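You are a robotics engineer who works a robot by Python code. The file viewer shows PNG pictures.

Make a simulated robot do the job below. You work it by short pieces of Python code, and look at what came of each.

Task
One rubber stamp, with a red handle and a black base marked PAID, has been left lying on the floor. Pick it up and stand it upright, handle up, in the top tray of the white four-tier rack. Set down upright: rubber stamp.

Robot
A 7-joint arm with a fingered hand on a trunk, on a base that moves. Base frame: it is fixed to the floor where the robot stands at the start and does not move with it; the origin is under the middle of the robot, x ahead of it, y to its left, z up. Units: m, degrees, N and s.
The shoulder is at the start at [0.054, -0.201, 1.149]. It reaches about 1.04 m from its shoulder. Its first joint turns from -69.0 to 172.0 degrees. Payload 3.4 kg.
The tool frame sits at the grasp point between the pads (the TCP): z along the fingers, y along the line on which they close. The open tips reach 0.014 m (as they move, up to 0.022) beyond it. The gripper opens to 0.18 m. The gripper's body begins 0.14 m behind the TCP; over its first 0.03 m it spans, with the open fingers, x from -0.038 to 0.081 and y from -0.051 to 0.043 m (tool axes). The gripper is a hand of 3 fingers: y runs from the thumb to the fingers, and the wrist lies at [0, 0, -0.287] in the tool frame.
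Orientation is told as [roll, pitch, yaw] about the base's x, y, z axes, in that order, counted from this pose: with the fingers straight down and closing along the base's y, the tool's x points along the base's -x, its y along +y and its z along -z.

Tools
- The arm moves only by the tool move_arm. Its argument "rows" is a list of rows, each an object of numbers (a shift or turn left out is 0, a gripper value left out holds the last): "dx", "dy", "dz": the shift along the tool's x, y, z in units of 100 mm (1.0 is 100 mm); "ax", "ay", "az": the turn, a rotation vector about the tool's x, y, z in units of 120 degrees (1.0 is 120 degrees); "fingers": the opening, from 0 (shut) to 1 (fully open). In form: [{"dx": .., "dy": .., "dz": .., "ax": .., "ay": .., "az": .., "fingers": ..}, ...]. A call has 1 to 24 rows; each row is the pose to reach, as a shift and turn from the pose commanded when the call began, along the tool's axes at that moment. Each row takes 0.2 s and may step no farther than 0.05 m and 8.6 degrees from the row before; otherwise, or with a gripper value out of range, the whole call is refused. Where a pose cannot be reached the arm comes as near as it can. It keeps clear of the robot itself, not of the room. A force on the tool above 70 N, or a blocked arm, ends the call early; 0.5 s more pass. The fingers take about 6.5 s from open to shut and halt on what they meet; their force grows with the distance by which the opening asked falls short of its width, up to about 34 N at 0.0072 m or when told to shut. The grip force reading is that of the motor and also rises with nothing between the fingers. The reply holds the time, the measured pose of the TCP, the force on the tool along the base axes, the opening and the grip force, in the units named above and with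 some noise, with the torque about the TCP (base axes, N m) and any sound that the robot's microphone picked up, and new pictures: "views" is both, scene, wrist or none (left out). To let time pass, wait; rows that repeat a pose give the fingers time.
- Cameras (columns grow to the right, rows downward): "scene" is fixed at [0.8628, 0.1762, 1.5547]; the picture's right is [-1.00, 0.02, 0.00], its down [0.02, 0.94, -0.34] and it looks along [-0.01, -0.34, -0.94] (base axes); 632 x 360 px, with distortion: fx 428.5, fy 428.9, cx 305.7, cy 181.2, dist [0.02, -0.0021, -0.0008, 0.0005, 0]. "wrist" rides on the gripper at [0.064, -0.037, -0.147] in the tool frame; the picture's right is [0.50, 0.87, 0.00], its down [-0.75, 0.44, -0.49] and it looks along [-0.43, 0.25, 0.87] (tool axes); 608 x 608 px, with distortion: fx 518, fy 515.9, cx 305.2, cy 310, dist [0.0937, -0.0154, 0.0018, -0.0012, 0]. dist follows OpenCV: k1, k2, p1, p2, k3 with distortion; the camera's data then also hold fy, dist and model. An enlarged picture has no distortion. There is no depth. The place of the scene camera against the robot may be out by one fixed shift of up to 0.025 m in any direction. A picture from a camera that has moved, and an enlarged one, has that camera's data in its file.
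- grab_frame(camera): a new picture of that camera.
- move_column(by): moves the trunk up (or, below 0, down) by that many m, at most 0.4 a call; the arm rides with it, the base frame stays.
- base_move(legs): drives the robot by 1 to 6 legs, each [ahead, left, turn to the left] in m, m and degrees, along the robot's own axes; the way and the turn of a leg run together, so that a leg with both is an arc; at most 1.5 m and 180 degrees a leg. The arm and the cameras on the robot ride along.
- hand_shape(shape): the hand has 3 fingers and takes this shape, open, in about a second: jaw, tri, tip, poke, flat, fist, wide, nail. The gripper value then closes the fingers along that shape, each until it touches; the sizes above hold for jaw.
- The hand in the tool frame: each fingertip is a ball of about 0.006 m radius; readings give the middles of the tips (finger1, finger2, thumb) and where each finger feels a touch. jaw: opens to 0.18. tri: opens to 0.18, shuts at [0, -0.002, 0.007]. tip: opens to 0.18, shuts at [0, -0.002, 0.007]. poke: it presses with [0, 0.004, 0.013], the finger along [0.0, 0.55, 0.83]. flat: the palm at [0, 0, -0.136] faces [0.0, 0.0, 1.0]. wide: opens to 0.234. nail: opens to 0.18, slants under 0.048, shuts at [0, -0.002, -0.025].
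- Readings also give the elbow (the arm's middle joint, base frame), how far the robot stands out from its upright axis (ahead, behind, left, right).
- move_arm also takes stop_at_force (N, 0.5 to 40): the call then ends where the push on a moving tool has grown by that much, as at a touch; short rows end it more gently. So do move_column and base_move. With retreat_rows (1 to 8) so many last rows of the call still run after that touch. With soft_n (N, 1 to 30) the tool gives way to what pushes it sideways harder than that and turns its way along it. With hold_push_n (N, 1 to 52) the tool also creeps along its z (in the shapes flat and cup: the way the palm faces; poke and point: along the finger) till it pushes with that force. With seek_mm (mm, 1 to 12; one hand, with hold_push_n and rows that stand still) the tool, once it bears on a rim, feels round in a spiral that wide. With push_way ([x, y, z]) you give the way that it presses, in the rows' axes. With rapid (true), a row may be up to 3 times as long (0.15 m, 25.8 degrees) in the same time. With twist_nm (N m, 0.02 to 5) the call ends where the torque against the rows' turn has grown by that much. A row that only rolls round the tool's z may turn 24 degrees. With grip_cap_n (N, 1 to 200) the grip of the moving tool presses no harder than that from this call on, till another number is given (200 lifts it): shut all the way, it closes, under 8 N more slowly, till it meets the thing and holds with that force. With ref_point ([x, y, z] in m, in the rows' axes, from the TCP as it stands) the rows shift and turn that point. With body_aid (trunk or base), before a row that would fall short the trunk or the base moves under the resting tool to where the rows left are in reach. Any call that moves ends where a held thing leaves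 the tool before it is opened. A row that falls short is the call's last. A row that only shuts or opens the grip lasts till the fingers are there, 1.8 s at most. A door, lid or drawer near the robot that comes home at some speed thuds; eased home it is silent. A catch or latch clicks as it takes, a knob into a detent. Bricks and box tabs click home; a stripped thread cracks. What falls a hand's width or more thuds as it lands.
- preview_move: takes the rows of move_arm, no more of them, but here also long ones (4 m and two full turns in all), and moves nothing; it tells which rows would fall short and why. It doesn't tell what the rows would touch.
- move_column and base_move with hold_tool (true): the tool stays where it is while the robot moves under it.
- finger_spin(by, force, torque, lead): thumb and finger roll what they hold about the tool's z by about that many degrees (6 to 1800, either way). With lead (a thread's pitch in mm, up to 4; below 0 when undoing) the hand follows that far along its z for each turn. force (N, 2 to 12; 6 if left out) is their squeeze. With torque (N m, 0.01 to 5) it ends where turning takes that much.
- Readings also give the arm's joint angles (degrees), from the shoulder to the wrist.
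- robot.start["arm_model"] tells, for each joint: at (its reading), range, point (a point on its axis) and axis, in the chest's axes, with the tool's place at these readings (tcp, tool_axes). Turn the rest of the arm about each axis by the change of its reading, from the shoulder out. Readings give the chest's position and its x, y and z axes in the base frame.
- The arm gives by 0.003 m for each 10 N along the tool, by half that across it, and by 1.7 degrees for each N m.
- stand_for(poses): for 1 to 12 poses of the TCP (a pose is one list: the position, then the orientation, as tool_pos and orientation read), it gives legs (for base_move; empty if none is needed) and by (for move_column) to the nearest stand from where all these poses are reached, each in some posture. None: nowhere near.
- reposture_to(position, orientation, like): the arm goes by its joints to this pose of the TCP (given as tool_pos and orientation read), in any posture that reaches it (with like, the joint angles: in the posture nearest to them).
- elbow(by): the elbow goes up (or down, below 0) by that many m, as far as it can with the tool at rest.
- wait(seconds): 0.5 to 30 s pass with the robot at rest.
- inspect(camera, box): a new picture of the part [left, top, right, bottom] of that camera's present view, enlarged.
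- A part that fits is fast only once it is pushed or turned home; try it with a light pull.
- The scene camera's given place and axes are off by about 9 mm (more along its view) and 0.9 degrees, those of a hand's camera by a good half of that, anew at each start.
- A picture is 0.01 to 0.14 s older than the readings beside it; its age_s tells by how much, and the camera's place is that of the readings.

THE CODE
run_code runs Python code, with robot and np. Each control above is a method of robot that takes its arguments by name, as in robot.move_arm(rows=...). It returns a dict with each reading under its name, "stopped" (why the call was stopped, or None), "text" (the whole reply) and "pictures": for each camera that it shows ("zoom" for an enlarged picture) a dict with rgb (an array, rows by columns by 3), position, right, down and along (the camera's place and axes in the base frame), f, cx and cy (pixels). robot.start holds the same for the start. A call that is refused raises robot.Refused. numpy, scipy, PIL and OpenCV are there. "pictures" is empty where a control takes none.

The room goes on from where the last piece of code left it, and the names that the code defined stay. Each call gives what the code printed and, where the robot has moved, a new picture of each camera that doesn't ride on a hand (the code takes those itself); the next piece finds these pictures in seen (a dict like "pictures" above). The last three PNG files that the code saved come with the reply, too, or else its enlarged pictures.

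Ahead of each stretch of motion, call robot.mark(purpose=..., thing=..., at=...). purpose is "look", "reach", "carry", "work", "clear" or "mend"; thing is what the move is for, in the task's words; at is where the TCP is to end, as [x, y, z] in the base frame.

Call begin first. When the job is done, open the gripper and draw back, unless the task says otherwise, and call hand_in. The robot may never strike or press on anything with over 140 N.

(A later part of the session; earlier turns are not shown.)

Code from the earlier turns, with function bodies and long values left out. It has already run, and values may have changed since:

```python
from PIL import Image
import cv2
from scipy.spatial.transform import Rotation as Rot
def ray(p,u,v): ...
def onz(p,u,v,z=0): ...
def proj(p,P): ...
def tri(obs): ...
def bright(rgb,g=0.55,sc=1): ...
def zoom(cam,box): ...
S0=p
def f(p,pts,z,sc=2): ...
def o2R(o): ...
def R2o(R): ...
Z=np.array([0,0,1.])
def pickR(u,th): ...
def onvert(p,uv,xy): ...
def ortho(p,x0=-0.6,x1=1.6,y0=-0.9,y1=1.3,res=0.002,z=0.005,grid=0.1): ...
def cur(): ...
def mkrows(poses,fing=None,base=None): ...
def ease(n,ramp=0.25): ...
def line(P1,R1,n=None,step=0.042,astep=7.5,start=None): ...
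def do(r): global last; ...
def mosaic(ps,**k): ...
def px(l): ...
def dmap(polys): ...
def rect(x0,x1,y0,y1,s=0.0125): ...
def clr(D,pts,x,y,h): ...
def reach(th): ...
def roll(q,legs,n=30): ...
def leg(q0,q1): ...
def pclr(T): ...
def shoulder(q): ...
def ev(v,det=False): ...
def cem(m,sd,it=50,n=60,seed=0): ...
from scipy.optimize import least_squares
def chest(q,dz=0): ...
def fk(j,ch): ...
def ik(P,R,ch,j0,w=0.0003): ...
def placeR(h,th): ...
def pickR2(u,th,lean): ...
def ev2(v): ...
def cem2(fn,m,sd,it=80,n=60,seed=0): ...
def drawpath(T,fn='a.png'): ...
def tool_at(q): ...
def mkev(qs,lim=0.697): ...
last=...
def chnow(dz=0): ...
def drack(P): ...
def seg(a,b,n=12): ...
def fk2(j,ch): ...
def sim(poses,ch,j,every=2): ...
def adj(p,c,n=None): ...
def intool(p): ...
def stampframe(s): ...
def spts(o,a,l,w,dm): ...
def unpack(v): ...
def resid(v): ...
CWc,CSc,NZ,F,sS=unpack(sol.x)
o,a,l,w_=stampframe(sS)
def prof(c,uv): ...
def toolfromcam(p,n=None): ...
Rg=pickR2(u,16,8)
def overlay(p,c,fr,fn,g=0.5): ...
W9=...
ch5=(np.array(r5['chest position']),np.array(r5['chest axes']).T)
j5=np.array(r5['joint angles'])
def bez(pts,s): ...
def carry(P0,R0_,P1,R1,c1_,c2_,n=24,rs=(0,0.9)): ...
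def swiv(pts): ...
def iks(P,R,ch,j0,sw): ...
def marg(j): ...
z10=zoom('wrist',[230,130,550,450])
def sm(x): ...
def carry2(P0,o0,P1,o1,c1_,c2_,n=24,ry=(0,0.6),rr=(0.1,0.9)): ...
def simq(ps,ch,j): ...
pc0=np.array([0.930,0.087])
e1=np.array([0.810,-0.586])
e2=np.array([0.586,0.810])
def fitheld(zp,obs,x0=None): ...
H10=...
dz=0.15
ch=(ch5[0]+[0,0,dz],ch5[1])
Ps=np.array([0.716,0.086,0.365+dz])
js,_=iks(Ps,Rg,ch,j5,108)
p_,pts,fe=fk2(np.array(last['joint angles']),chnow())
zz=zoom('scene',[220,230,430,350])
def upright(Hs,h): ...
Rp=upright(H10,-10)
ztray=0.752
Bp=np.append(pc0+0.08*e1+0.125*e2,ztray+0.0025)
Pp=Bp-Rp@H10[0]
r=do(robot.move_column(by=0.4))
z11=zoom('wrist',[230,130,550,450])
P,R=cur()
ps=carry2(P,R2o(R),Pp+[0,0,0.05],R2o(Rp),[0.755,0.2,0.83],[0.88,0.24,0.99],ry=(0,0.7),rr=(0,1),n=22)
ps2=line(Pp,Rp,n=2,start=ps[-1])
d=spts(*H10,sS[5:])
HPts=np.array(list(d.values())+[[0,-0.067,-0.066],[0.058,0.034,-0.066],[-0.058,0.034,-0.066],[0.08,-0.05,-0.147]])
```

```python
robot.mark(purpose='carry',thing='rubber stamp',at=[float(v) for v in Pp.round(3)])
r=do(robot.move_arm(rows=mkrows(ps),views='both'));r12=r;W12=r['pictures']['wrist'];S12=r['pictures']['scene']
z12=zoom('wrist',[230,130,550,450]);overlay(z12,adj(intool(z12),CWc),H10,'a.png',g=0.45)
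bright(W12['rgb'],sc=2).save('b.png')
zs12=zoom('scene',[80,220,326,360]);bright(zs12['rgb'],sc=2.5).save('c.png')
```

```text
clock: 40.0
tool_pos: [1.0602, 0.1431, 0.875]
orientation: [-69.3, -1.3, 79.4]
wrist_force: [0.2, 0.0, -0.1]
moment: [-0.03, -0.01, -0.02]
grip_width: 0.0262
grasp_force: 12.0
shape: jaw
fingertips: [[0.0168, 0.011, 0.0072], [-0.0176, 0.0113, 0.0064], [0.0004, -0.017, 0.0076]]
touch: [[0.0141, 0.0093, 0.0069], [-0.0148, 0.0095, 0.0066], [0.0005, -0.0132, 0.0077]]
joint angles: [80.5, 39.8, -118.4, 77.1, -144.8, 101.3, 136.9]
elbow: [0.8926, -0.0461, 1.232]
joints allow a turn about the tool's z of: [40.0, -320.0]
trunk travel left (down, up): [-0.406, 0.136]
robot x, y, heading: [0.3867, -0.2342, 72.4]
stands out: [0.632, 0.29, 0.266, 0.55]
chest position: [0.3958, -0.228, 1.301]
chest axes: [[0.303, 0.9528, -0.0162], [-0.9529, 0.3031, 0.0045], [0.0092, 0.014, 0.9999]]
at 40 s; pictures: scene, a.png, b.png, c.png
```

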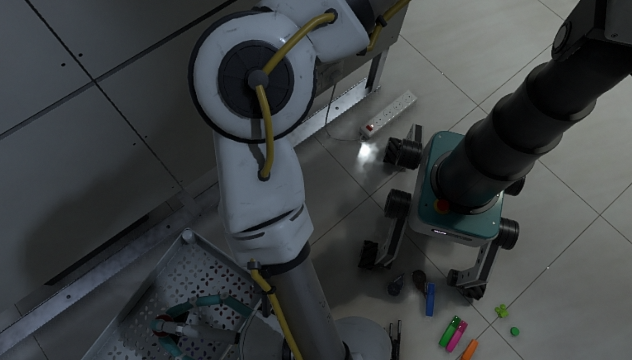

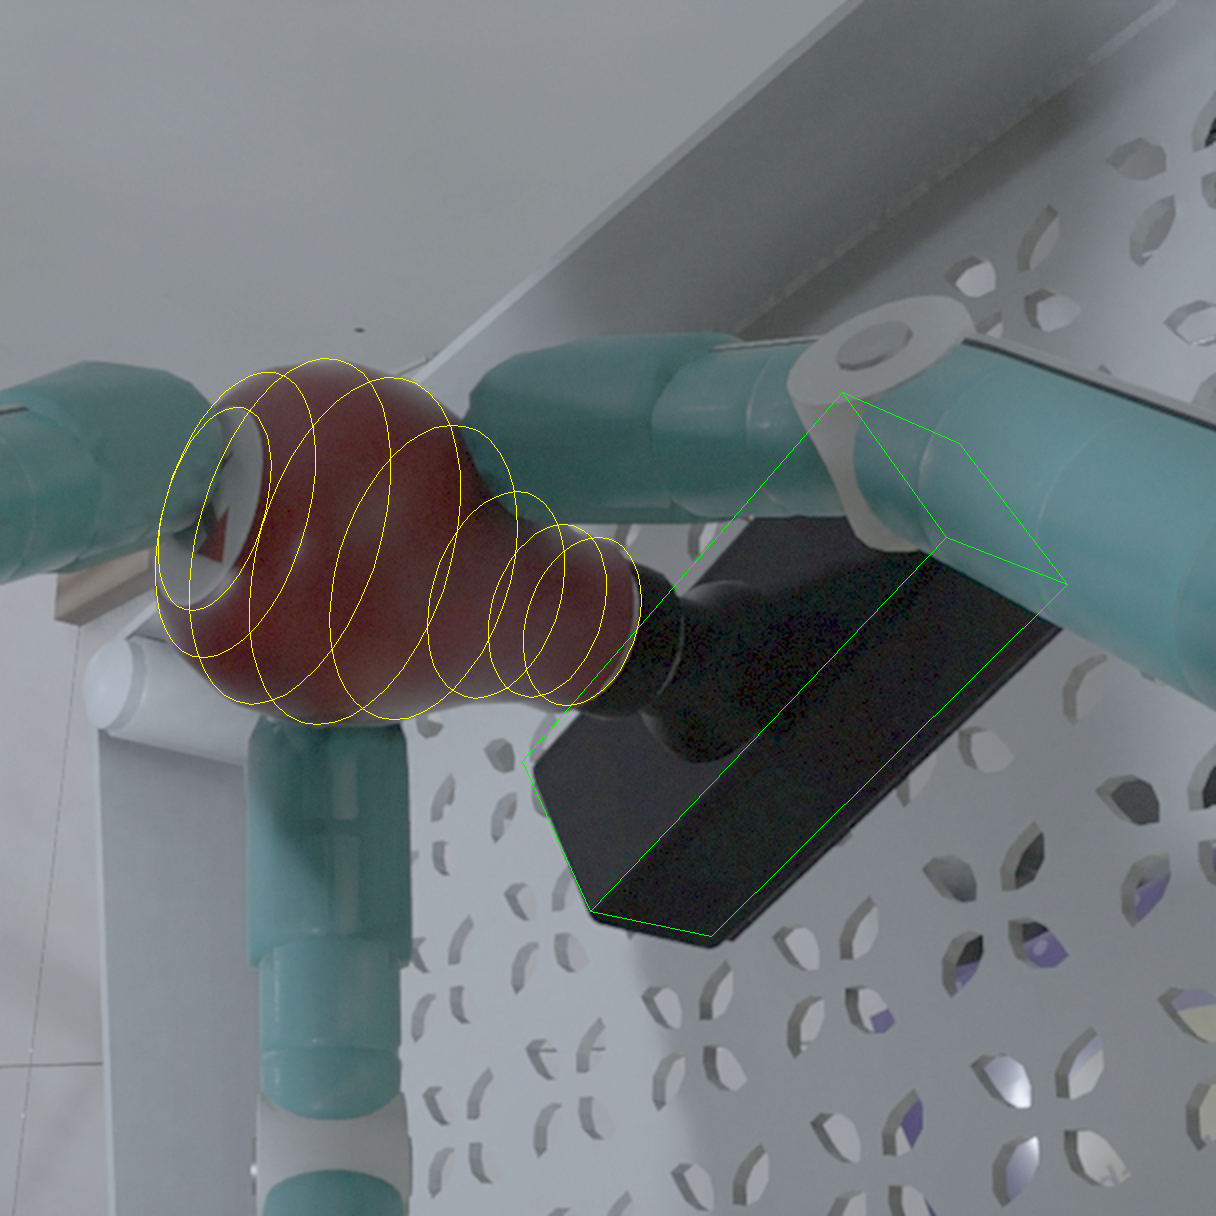

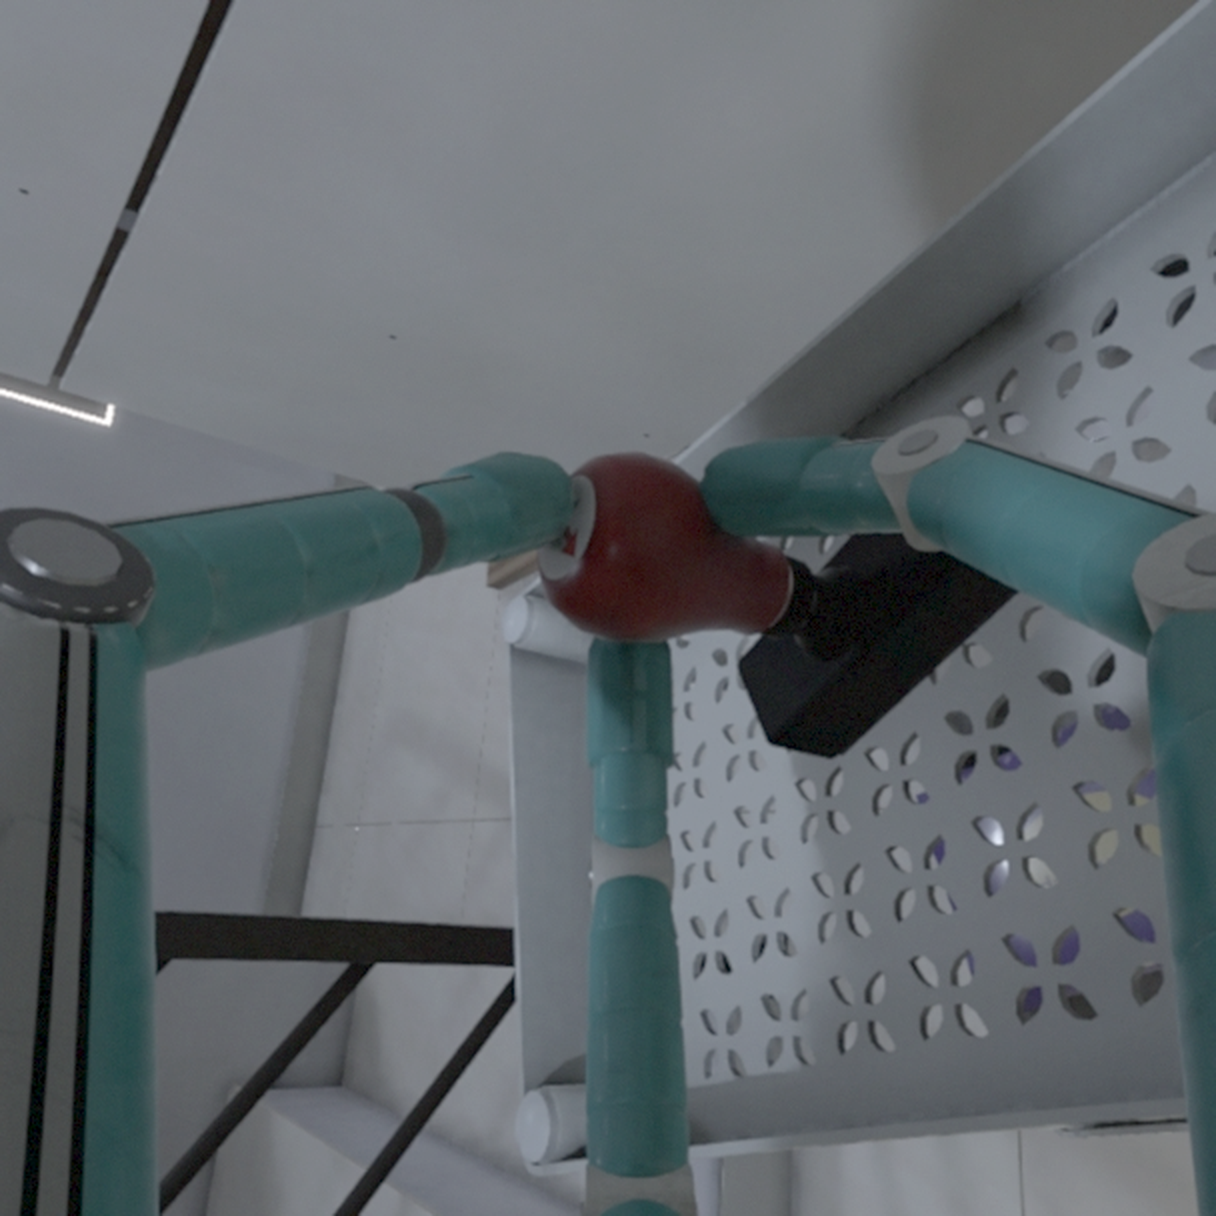

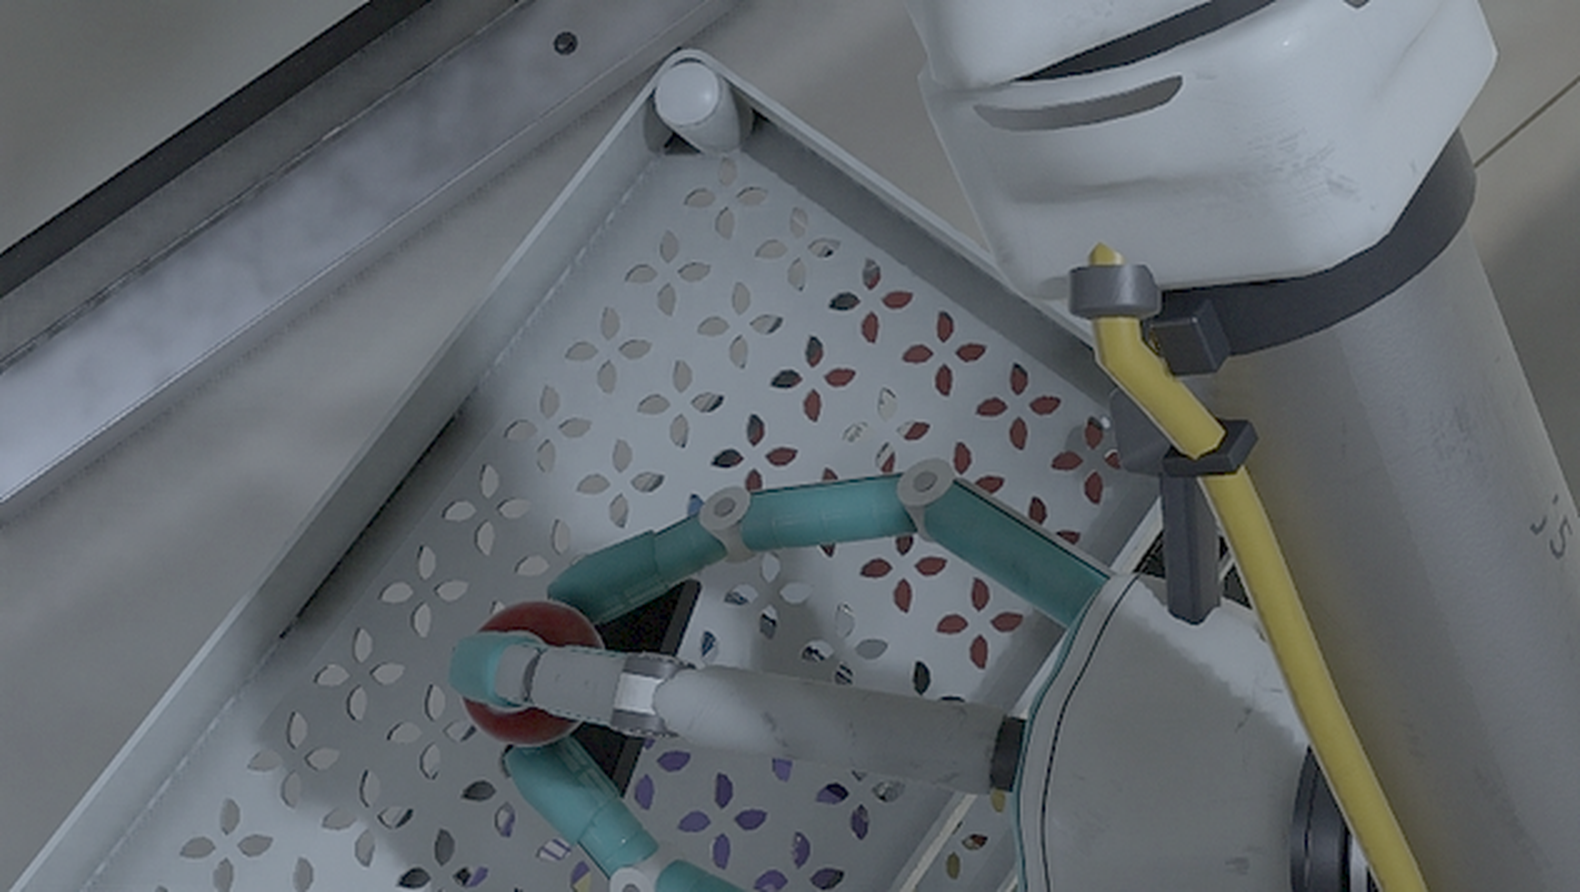

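```python
H12=fitheld(z12,dict(pts=dict(b4l=(531,768),b4=(593,920),b3=(714,948),top=(211,504)),edges=[(('b3','b2'),(1000,680)),(('b4','b1'),(800,703)),(('b4','b1'),(920,575)),(('b4l','b1l'),(750,519)),(('b4l','b1l'),(579,713))]))
print(H12);overlay(z12,adj(intool(z12),CWc),H12,'a.png',g=0.4)
P,R=toolfromcam(W12);print('axis in world',R@H12[1],np.degrees(np.arccos((R@H12[1])[2])),'origin',P+R@H12[0])
cs=adj(zs12,CSc);cw=adj(W12,CWc)
for zt in (0.735,0.745,0.755,0.765):
    A=onz(cs,726/2.5,197/2.5,zt);B=onz(cs,1092/2.5,460/2.5,zt);C_=onz(cs,226/2.5,845/2.5,zt);M=np.stack([(B-A)[:2]/5,(C_-A)[:2]/8],1)
    print(zt,np.linalg.norm(M,axis=0),[np.linalg.solve(M,(onz(cw,x/2,y/2,zt)-A)[:2]).round(2).tolist() for x,y in [(1124,823),(1009,852),(839,903),(1046,973),(1088,348),(993,415)]])
for zt in (0.775,0.785,0.795):
    print(zt,'near rim',[((onz(cw,x/2,y/2,zt)[:2]-pc0)@e1).round(4) for x,y in [(700,1150),(1020,1120)]],((onz(cs,940/2.5,830/2.5,zt)[:2]-pc0)@e1).round(4),'far rim',[((onz(cw,x/2,y/2,zt)[:2]-pc0)@e1).round(4) for x,y in [(1200,5),(750,403)]],((onz(cs,15/2.5,888/2.5,zt)[:2]-pc0)@e1).round(4))
im=np.array(bright(zs12['rgb'],g=0.4,sc=2.5));d=spts(P+R@H12[0],R@H12[1],R@H12[2],R@H12[3],sS[5:])
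for k_,v in d.items():cv2.circle(im,tuple(int(x) for x in proj(cs,v)[0]*2.5),3,(0,255,0),-1)
cv2.circle(im,tuple(int(x) for x in proj(cs,P+R@(H12[0]+0.066*H12[1]))[0]*2.5),70,(255,255,0),1)
Image.fromarray(im[500:890,400:800]).resize((1200,1170)).save('b.png')
```

```text
res [ 0.2  0.4 -1.5 -0.7  1.4  0.4 -0.9 -0.6  4.6 -0.6 -3.3 -1.  -0.8] shift [-0.0002  0.004   0.0007] turn [-2.0585 -0.1099 -1.027 ] sd [0.0004 0.0004 0.0007] [0.4073 0.3324 0.1463]
(array([0.001 , 0.064 , 0.0306]), array([-0.0301, -0.9509, -0.3079]), array([-0.9903, -0.0134,  0.1381]), array([-0.1354,  0.3091, -0.9413]))
axis in world [ 0.0484 -0.0017  0.9988] 2.778525157140872 origin [1.0673 0.1424 0.8026]
0.735 [0.0267 0.0267] [[3.75, 4.19], [3.71, 5.29], [3.7, 7.41], [4.76, 5.26], [-0.6, 3.1], [-0.57, 4.17]]
0.745 [0.0264 0.0264] [[3.78, 4.04], [3.74, 5.11], [3.73, 7.16], [4.76, 5.08], [-0.43, 2.99], [-0.4, 4.02]]
0.755 [0.0261 0.026 ] [[3.81, 3.88], [3.77, 4.92], [3.76, 6.9], [4.75, 4.89], [-0.26, 2.87], [-0.23, 3.87]]
0.765 [0.0257 0.0257] [[3.84, 3.73], [3.8, 4.72], [3.8, 6.64], [4.75, 4.69], [-0.09, 2.75], [-0.06, 3.71]]
0.775 near rim [np.float64(-0.0076), np.float64(-0.0077)] -0.0137 far rim [np.float64(0.1914), np.float64(0.1889)] 0.1739
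0.785 near rim [np.float64(-0.0079), np.float64(-0.008)] -0.0149 far rim [np.float64(0.1806), np.float64(0.1782)] 0.1702
0.795 near rim [np.float64(-0.0082), np.float64(-0.0082)] -0.0161 far rim [np.float64(0.1698), np.float64(0.1676)] 0.1665
at 40 s; pictures: a.png, b.png
```

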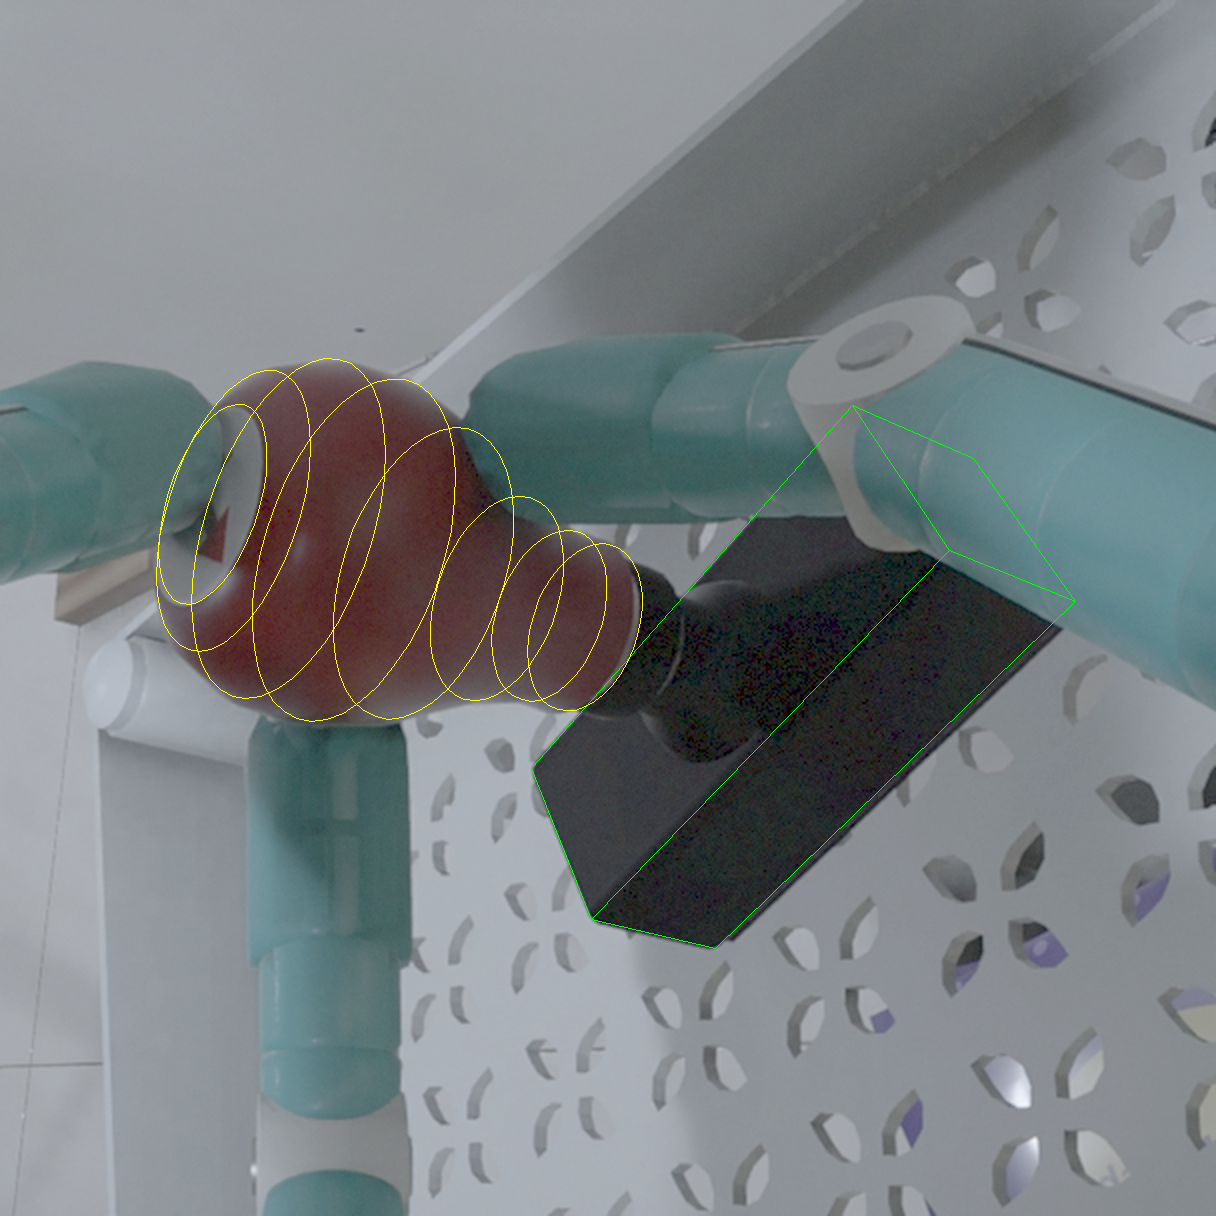

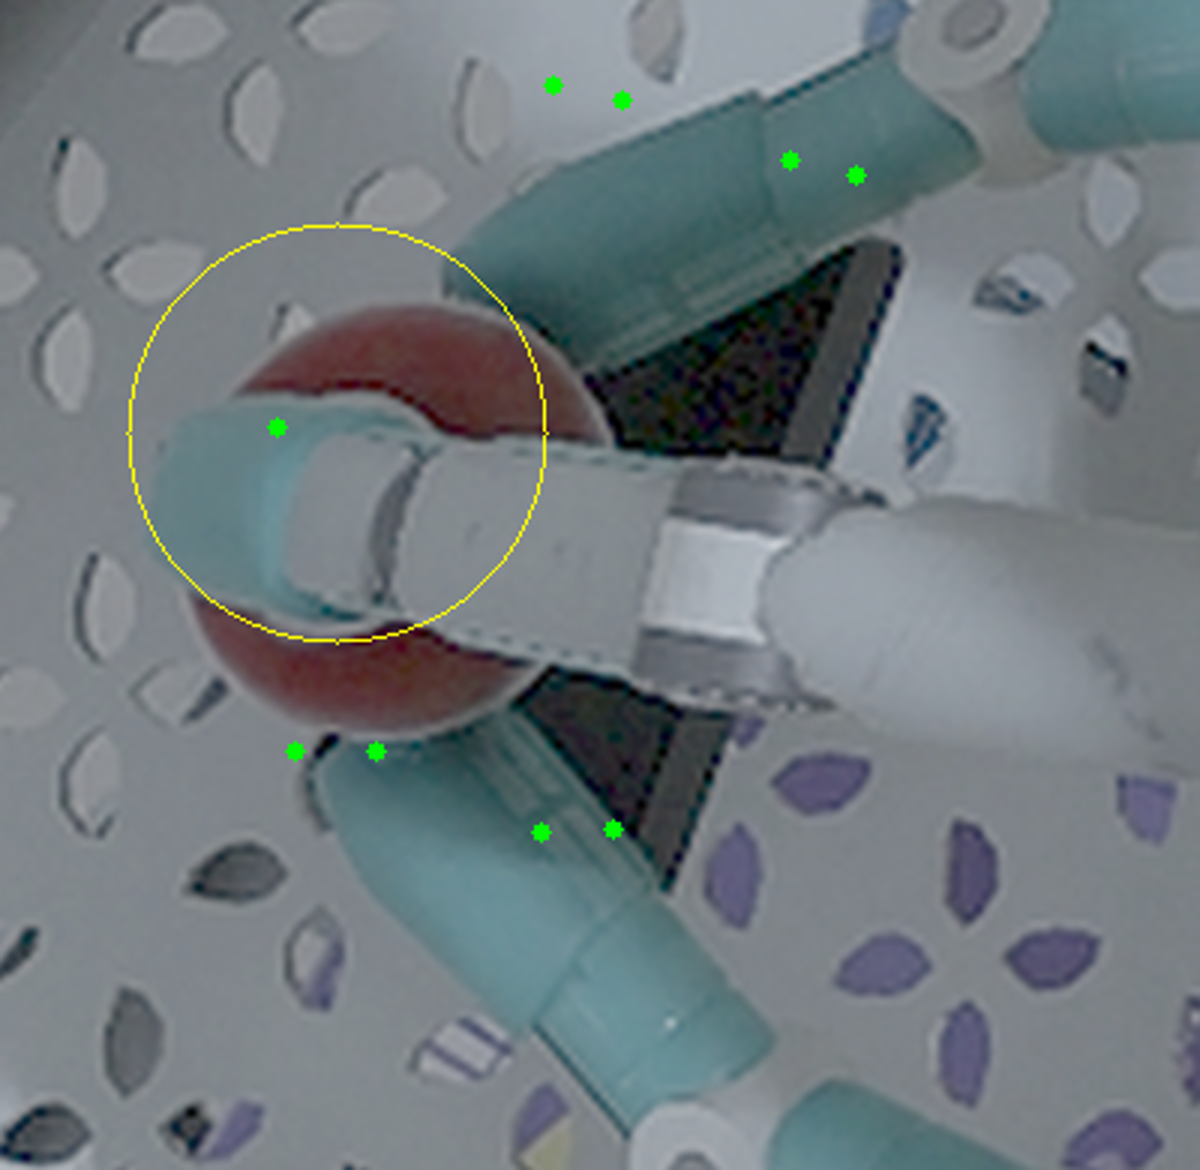

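```python
Pc,Rc_=toolfromcam(W12);Pm,Rm=cur();base=((Pc+Pm)/2,Rot.from_matrix([Rc_,Rm]).mean().as_matrix())
Rp=upright(H12,-10.5);Bp=np.array([1.067,0.142,0.756+0.0025]);Pp=Bp-Rp@H12[0];print(Pp,R2o(Rp))
ps=line(Pp+[0,0,0.004],Rp,n=6,start=base)+[(Pp+[0,0,0.004-0.0008*i],Rp) for i in range(1,13)]
rows=mkrows(ps,base=base);pv=robot.preview_move(rows=rows)['text'];print(pv);assert 'every row is in reach' in pv
robot.mark(purpose='carry',thing='rubber stamp',at=[float(v) for v in Pp.round(3)])
r=do(robot.move_arm(rows=rows,stop_at_force=2.0,views='both'));print(r['stopped']);r13=r;W13=r['pictures']['wrist']
z13=zoom('wrist',[230,130,550,450]);overlay(z13,adj(intool(z13),CWc),H12,'a.png',g=0.4)
P,R=toolfromcam(W13);print('axis in world',R@H12[1],'origin',P+R@H12[0])
zz=zoom('wrist',[360,260,520,420]);bright(zz['rgb'],g=0.45,sc=2).save('b.png')
```

```text
[1.0576 0.1426 0.8288] [-72.057   -1.7243  79.531 ]
every row is in reach
fingertips at the last pose, as now bent (base frame): [[1.058, 0.126, 0.81], [1.063, 0.159, 0.812], [1.069, 0.14, 0.837]]
clock: 44.4
tool_pos: [1.0586, 0.1424, 0.8277]
orientation: [-71.9, -1.6, 79.5]
wrist_force: [0.3, -0.4, 1.1]
moment: [-0.02, 0.0, 0.0]
grip_width: 0.0261
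grasp_force: 12.0
shape: jaw
fingertips: [[0.0168, 0.011, 0.0072], [-0.0173, 0.0105, 0.0071], [0.0004, -0.017, 0.0076]]
touch: [[0.0135, 0.0099, 0.007], [-0.0145, 0.0087, 0.0062], [0.0001, -0.0126, 0.0075]]
joint angles: [73.9, 34.8, -118.3, 68.8, -147.3, 99.5, 139.4]
elbow: [0.8668, -0.0327, 1.1923]
joints allow a turn about the tool's z of: [40.0, -320.0]
trunk travel left (down, up): [-0.407, 0.135]
robot x, y, heading: [0.3866, -0.2342, 72.4]
stands out: [0.631, 0.29, 0.266, 0.546]
chest position: [0.3955, -0.2282, 1.301]
chest axes: [[0.303, 0.9528, -0.016], [-0.9529, 0.3031, 0.0043], [0.0089, 0.0139, 0.9999]]
stopped in row 16: the force on the tool changed by as much as was asked; the commanded pose now lies on the row's line, as far along as the tool got
stopped in row 16: the force on the tool changed by as much as was asked; the commanded pose now lies on the row's line, as far along as the tool got
axis in world [0.0024 0.002  1.    ] origin [1.0673 0.1415 0.756 ]
at 44 s; pictures: scene, a.png, b.png
```

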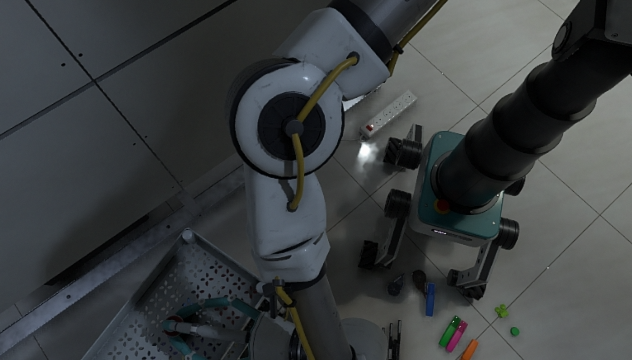

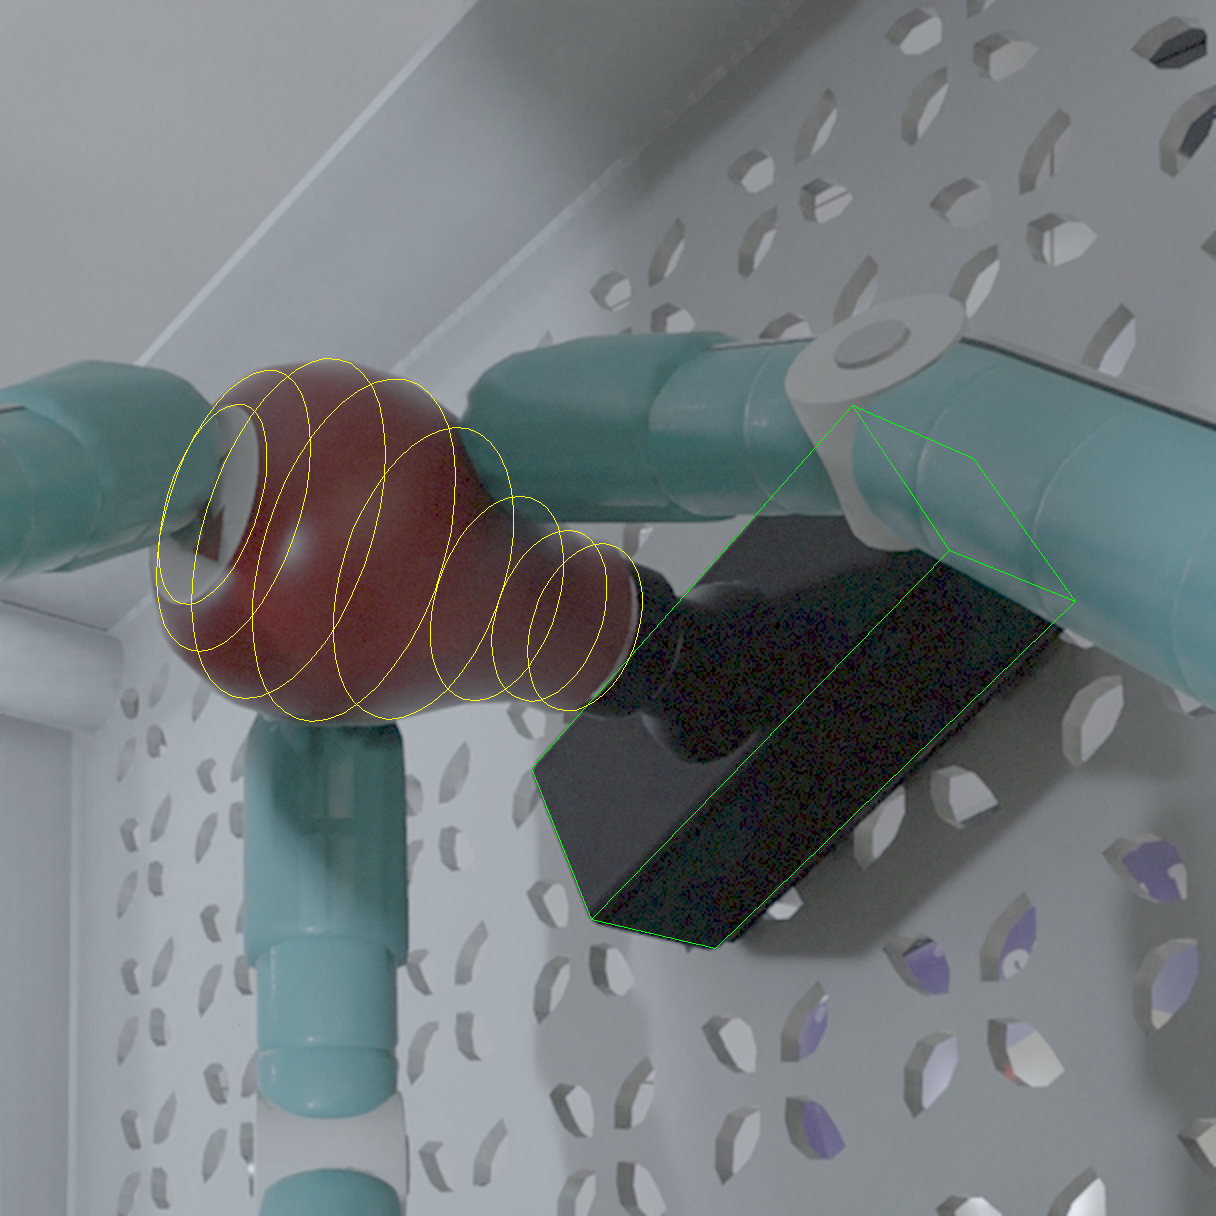

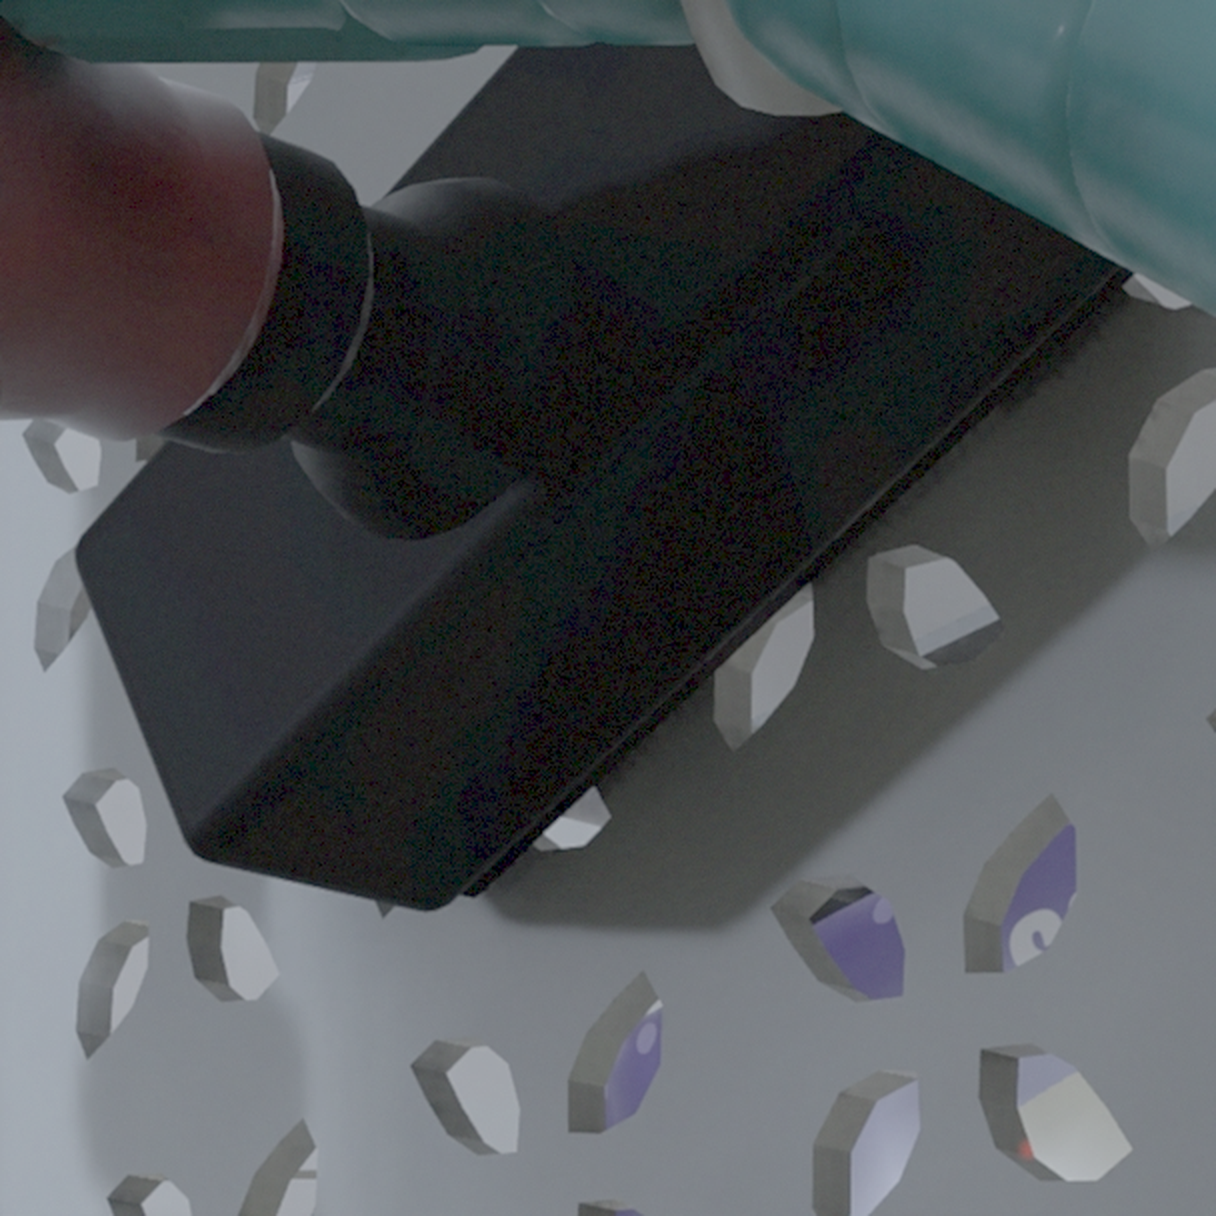

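```python
P,R=cur();Pend=P-0.14*R[:,2]+[0,0,0.05]
robot.mark(purpose='clear',thing='rubber stamp',at=[float(v) for v in Pend.round(3)])
r=do(robot.move_arm(rows=[dict(fingers=0.32)],views='wrist'));W14=r['pictures']['wrist']
z14=zoom('wrist',[200,130,550,480]);overlay(z14,adj(intool(z14),CWc),H12,'a.png',g=0.45)
P,R=cur();ps=[(bez([P,P-0.08*R[:,2],Pend],s_),R) for s_ in ease(9)];rows=mkrows(ps);print(robot.preview_move(rows=rows)['text'])
```

```text
clock: 46.6
tool_pos: [1.0581, 0.1427, 0.8274]
orientation: [-71.9, -1.6, 79.7]
wrist_force: [-0.8, 0.2, 0.1]
mean force: [-0.19, 0.07, 0.42]
moment: [0.0, 0.03, -0.01]
grip_width: 0.0569
grasp_force: 0.1
shape: jaw
fingertips: [[0.03, 0.0169, 0.0078], [-0.031, 0.0169, 0.0073], [0.0001, -0.0352, 0.0089]]
joint angles: [73.9, 34.7, -118.2, 68.7, -147.3, 99.6, 139.5]
elbow: [0.869, -0.034, 1.1913]
joints allow a turn about the tool's z of: [40.0, -320.0]
trunk travel left (down, up): [-0.407, 0.135]
robot x, y, heading: [0.3867, -0.2342, 72.4]
stands out: [0.631, 0.29, 0.266, 0.552]
chest position: [0.3956, -0.2281, 1.301]
chest axes: [[0.3031, 0.9528, -0.0161], [-0.9529, 0.3032, 0.0044], [0.009, 0.014, 0.9999]]
every row is in reach
fingertips at the last pose, as now bent (base frame): [[0.923, 0.136, 0.901], [0.934, 0.196, 0.903], [0.944, 0.161, 0.951]]
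at 47 s; pictures: scene, a.png
```

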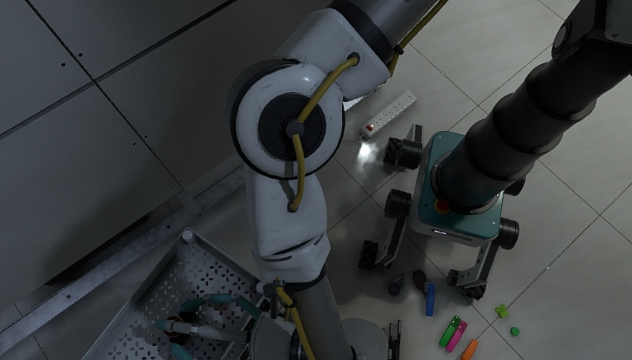

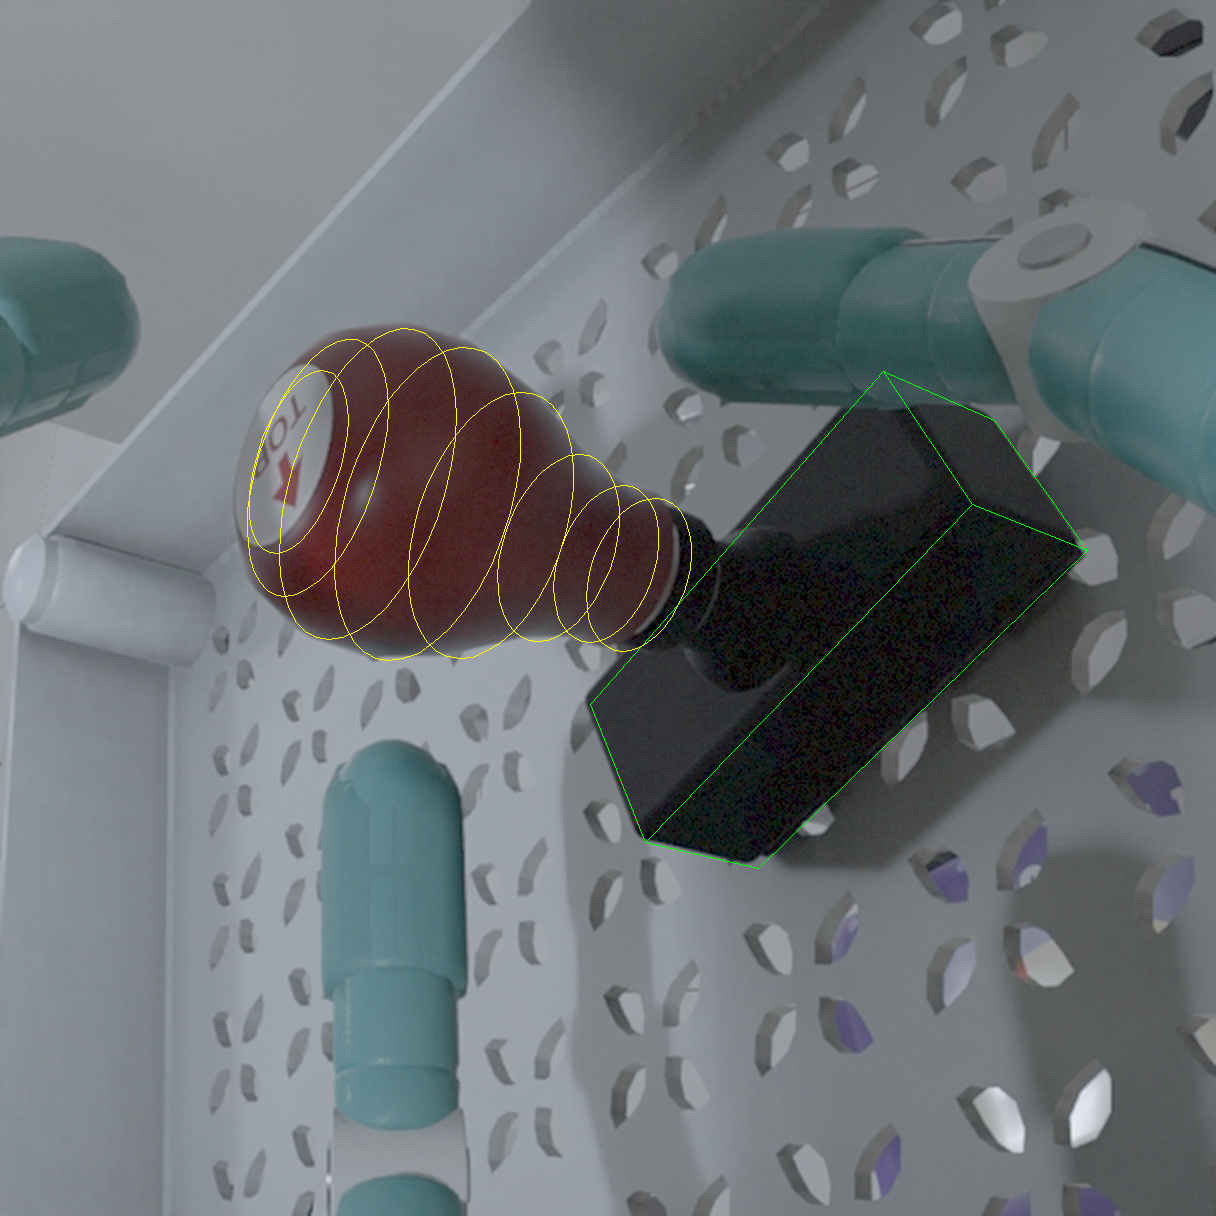

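```python
rows=mkrows(ps,[0.32,0.32,0.35,0.38,0.41,0.44,0.47,0.5,0.53])
robot.mark(purpose='clear',thing='rubber stamp',at=[float(v) for v in Pend.round(3)])
r=do(robot.move_arm(rows=rows,views='both'));W15=r['pictures']['wrist'];S15=r['pictures']['scene']
P14,R14=toolfromcam(W14);lw=R14@H12[2];lw[2]=0;lw/=np.linalg.norm(lw)
overlay(W15,adj(W15,CWc),(P14+R14@H12[0],Z,lw,np.cross(Z,lw)),'a.png')
im=Image.new('RGB',(1264,1440));im.paste(bright(S0['rgb'],sc=2),(0,0));im.paste(bright(S15['rgb'],sc=2),(0,720));im.save('b.png')
```

```text
clock: 48.9
tool_pos: [0.9282, 0.1646, 0.919]
orientation: [-72.3, -1.6, 79.7]
wrist_force: [0.5, -0.3, -0.6]
moment: [0.01, 0.03, 0.03]
grip_width: 0.0945
grasp_force: 0.0
shape: jaw
fingertips: [[0.0469, 0.0271, 0.0064], [-0.0472, 0.0267, 0.0074], [-0.0004, -0.0542, 0.0079]]
joint angles: [85.4, 27.2, -122.1, 83.5, -133.9, 115.4, 146.1]
elbow: [0.8361, 0.0171, 1.2512]
joints allow a turn about the tool's z of: [20.0, -320.0]
trunk travel left (down, up): [-0.407, 0.135]
robot x, y, heading: [0.3867, -0.2342, 72.4]
stands out: [0.618, 0.29, 0.266, 0.444]
chest position: [0.3946, -0.227, 1.3004]
chest axes: [[0.3031, 0.9528, -0.0164], [-0.9529, 0.3032, 0.0037], [0.0085, 0.0145, 0.9999]]
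at 49 s; pictures: scene, a.png, b.png
```

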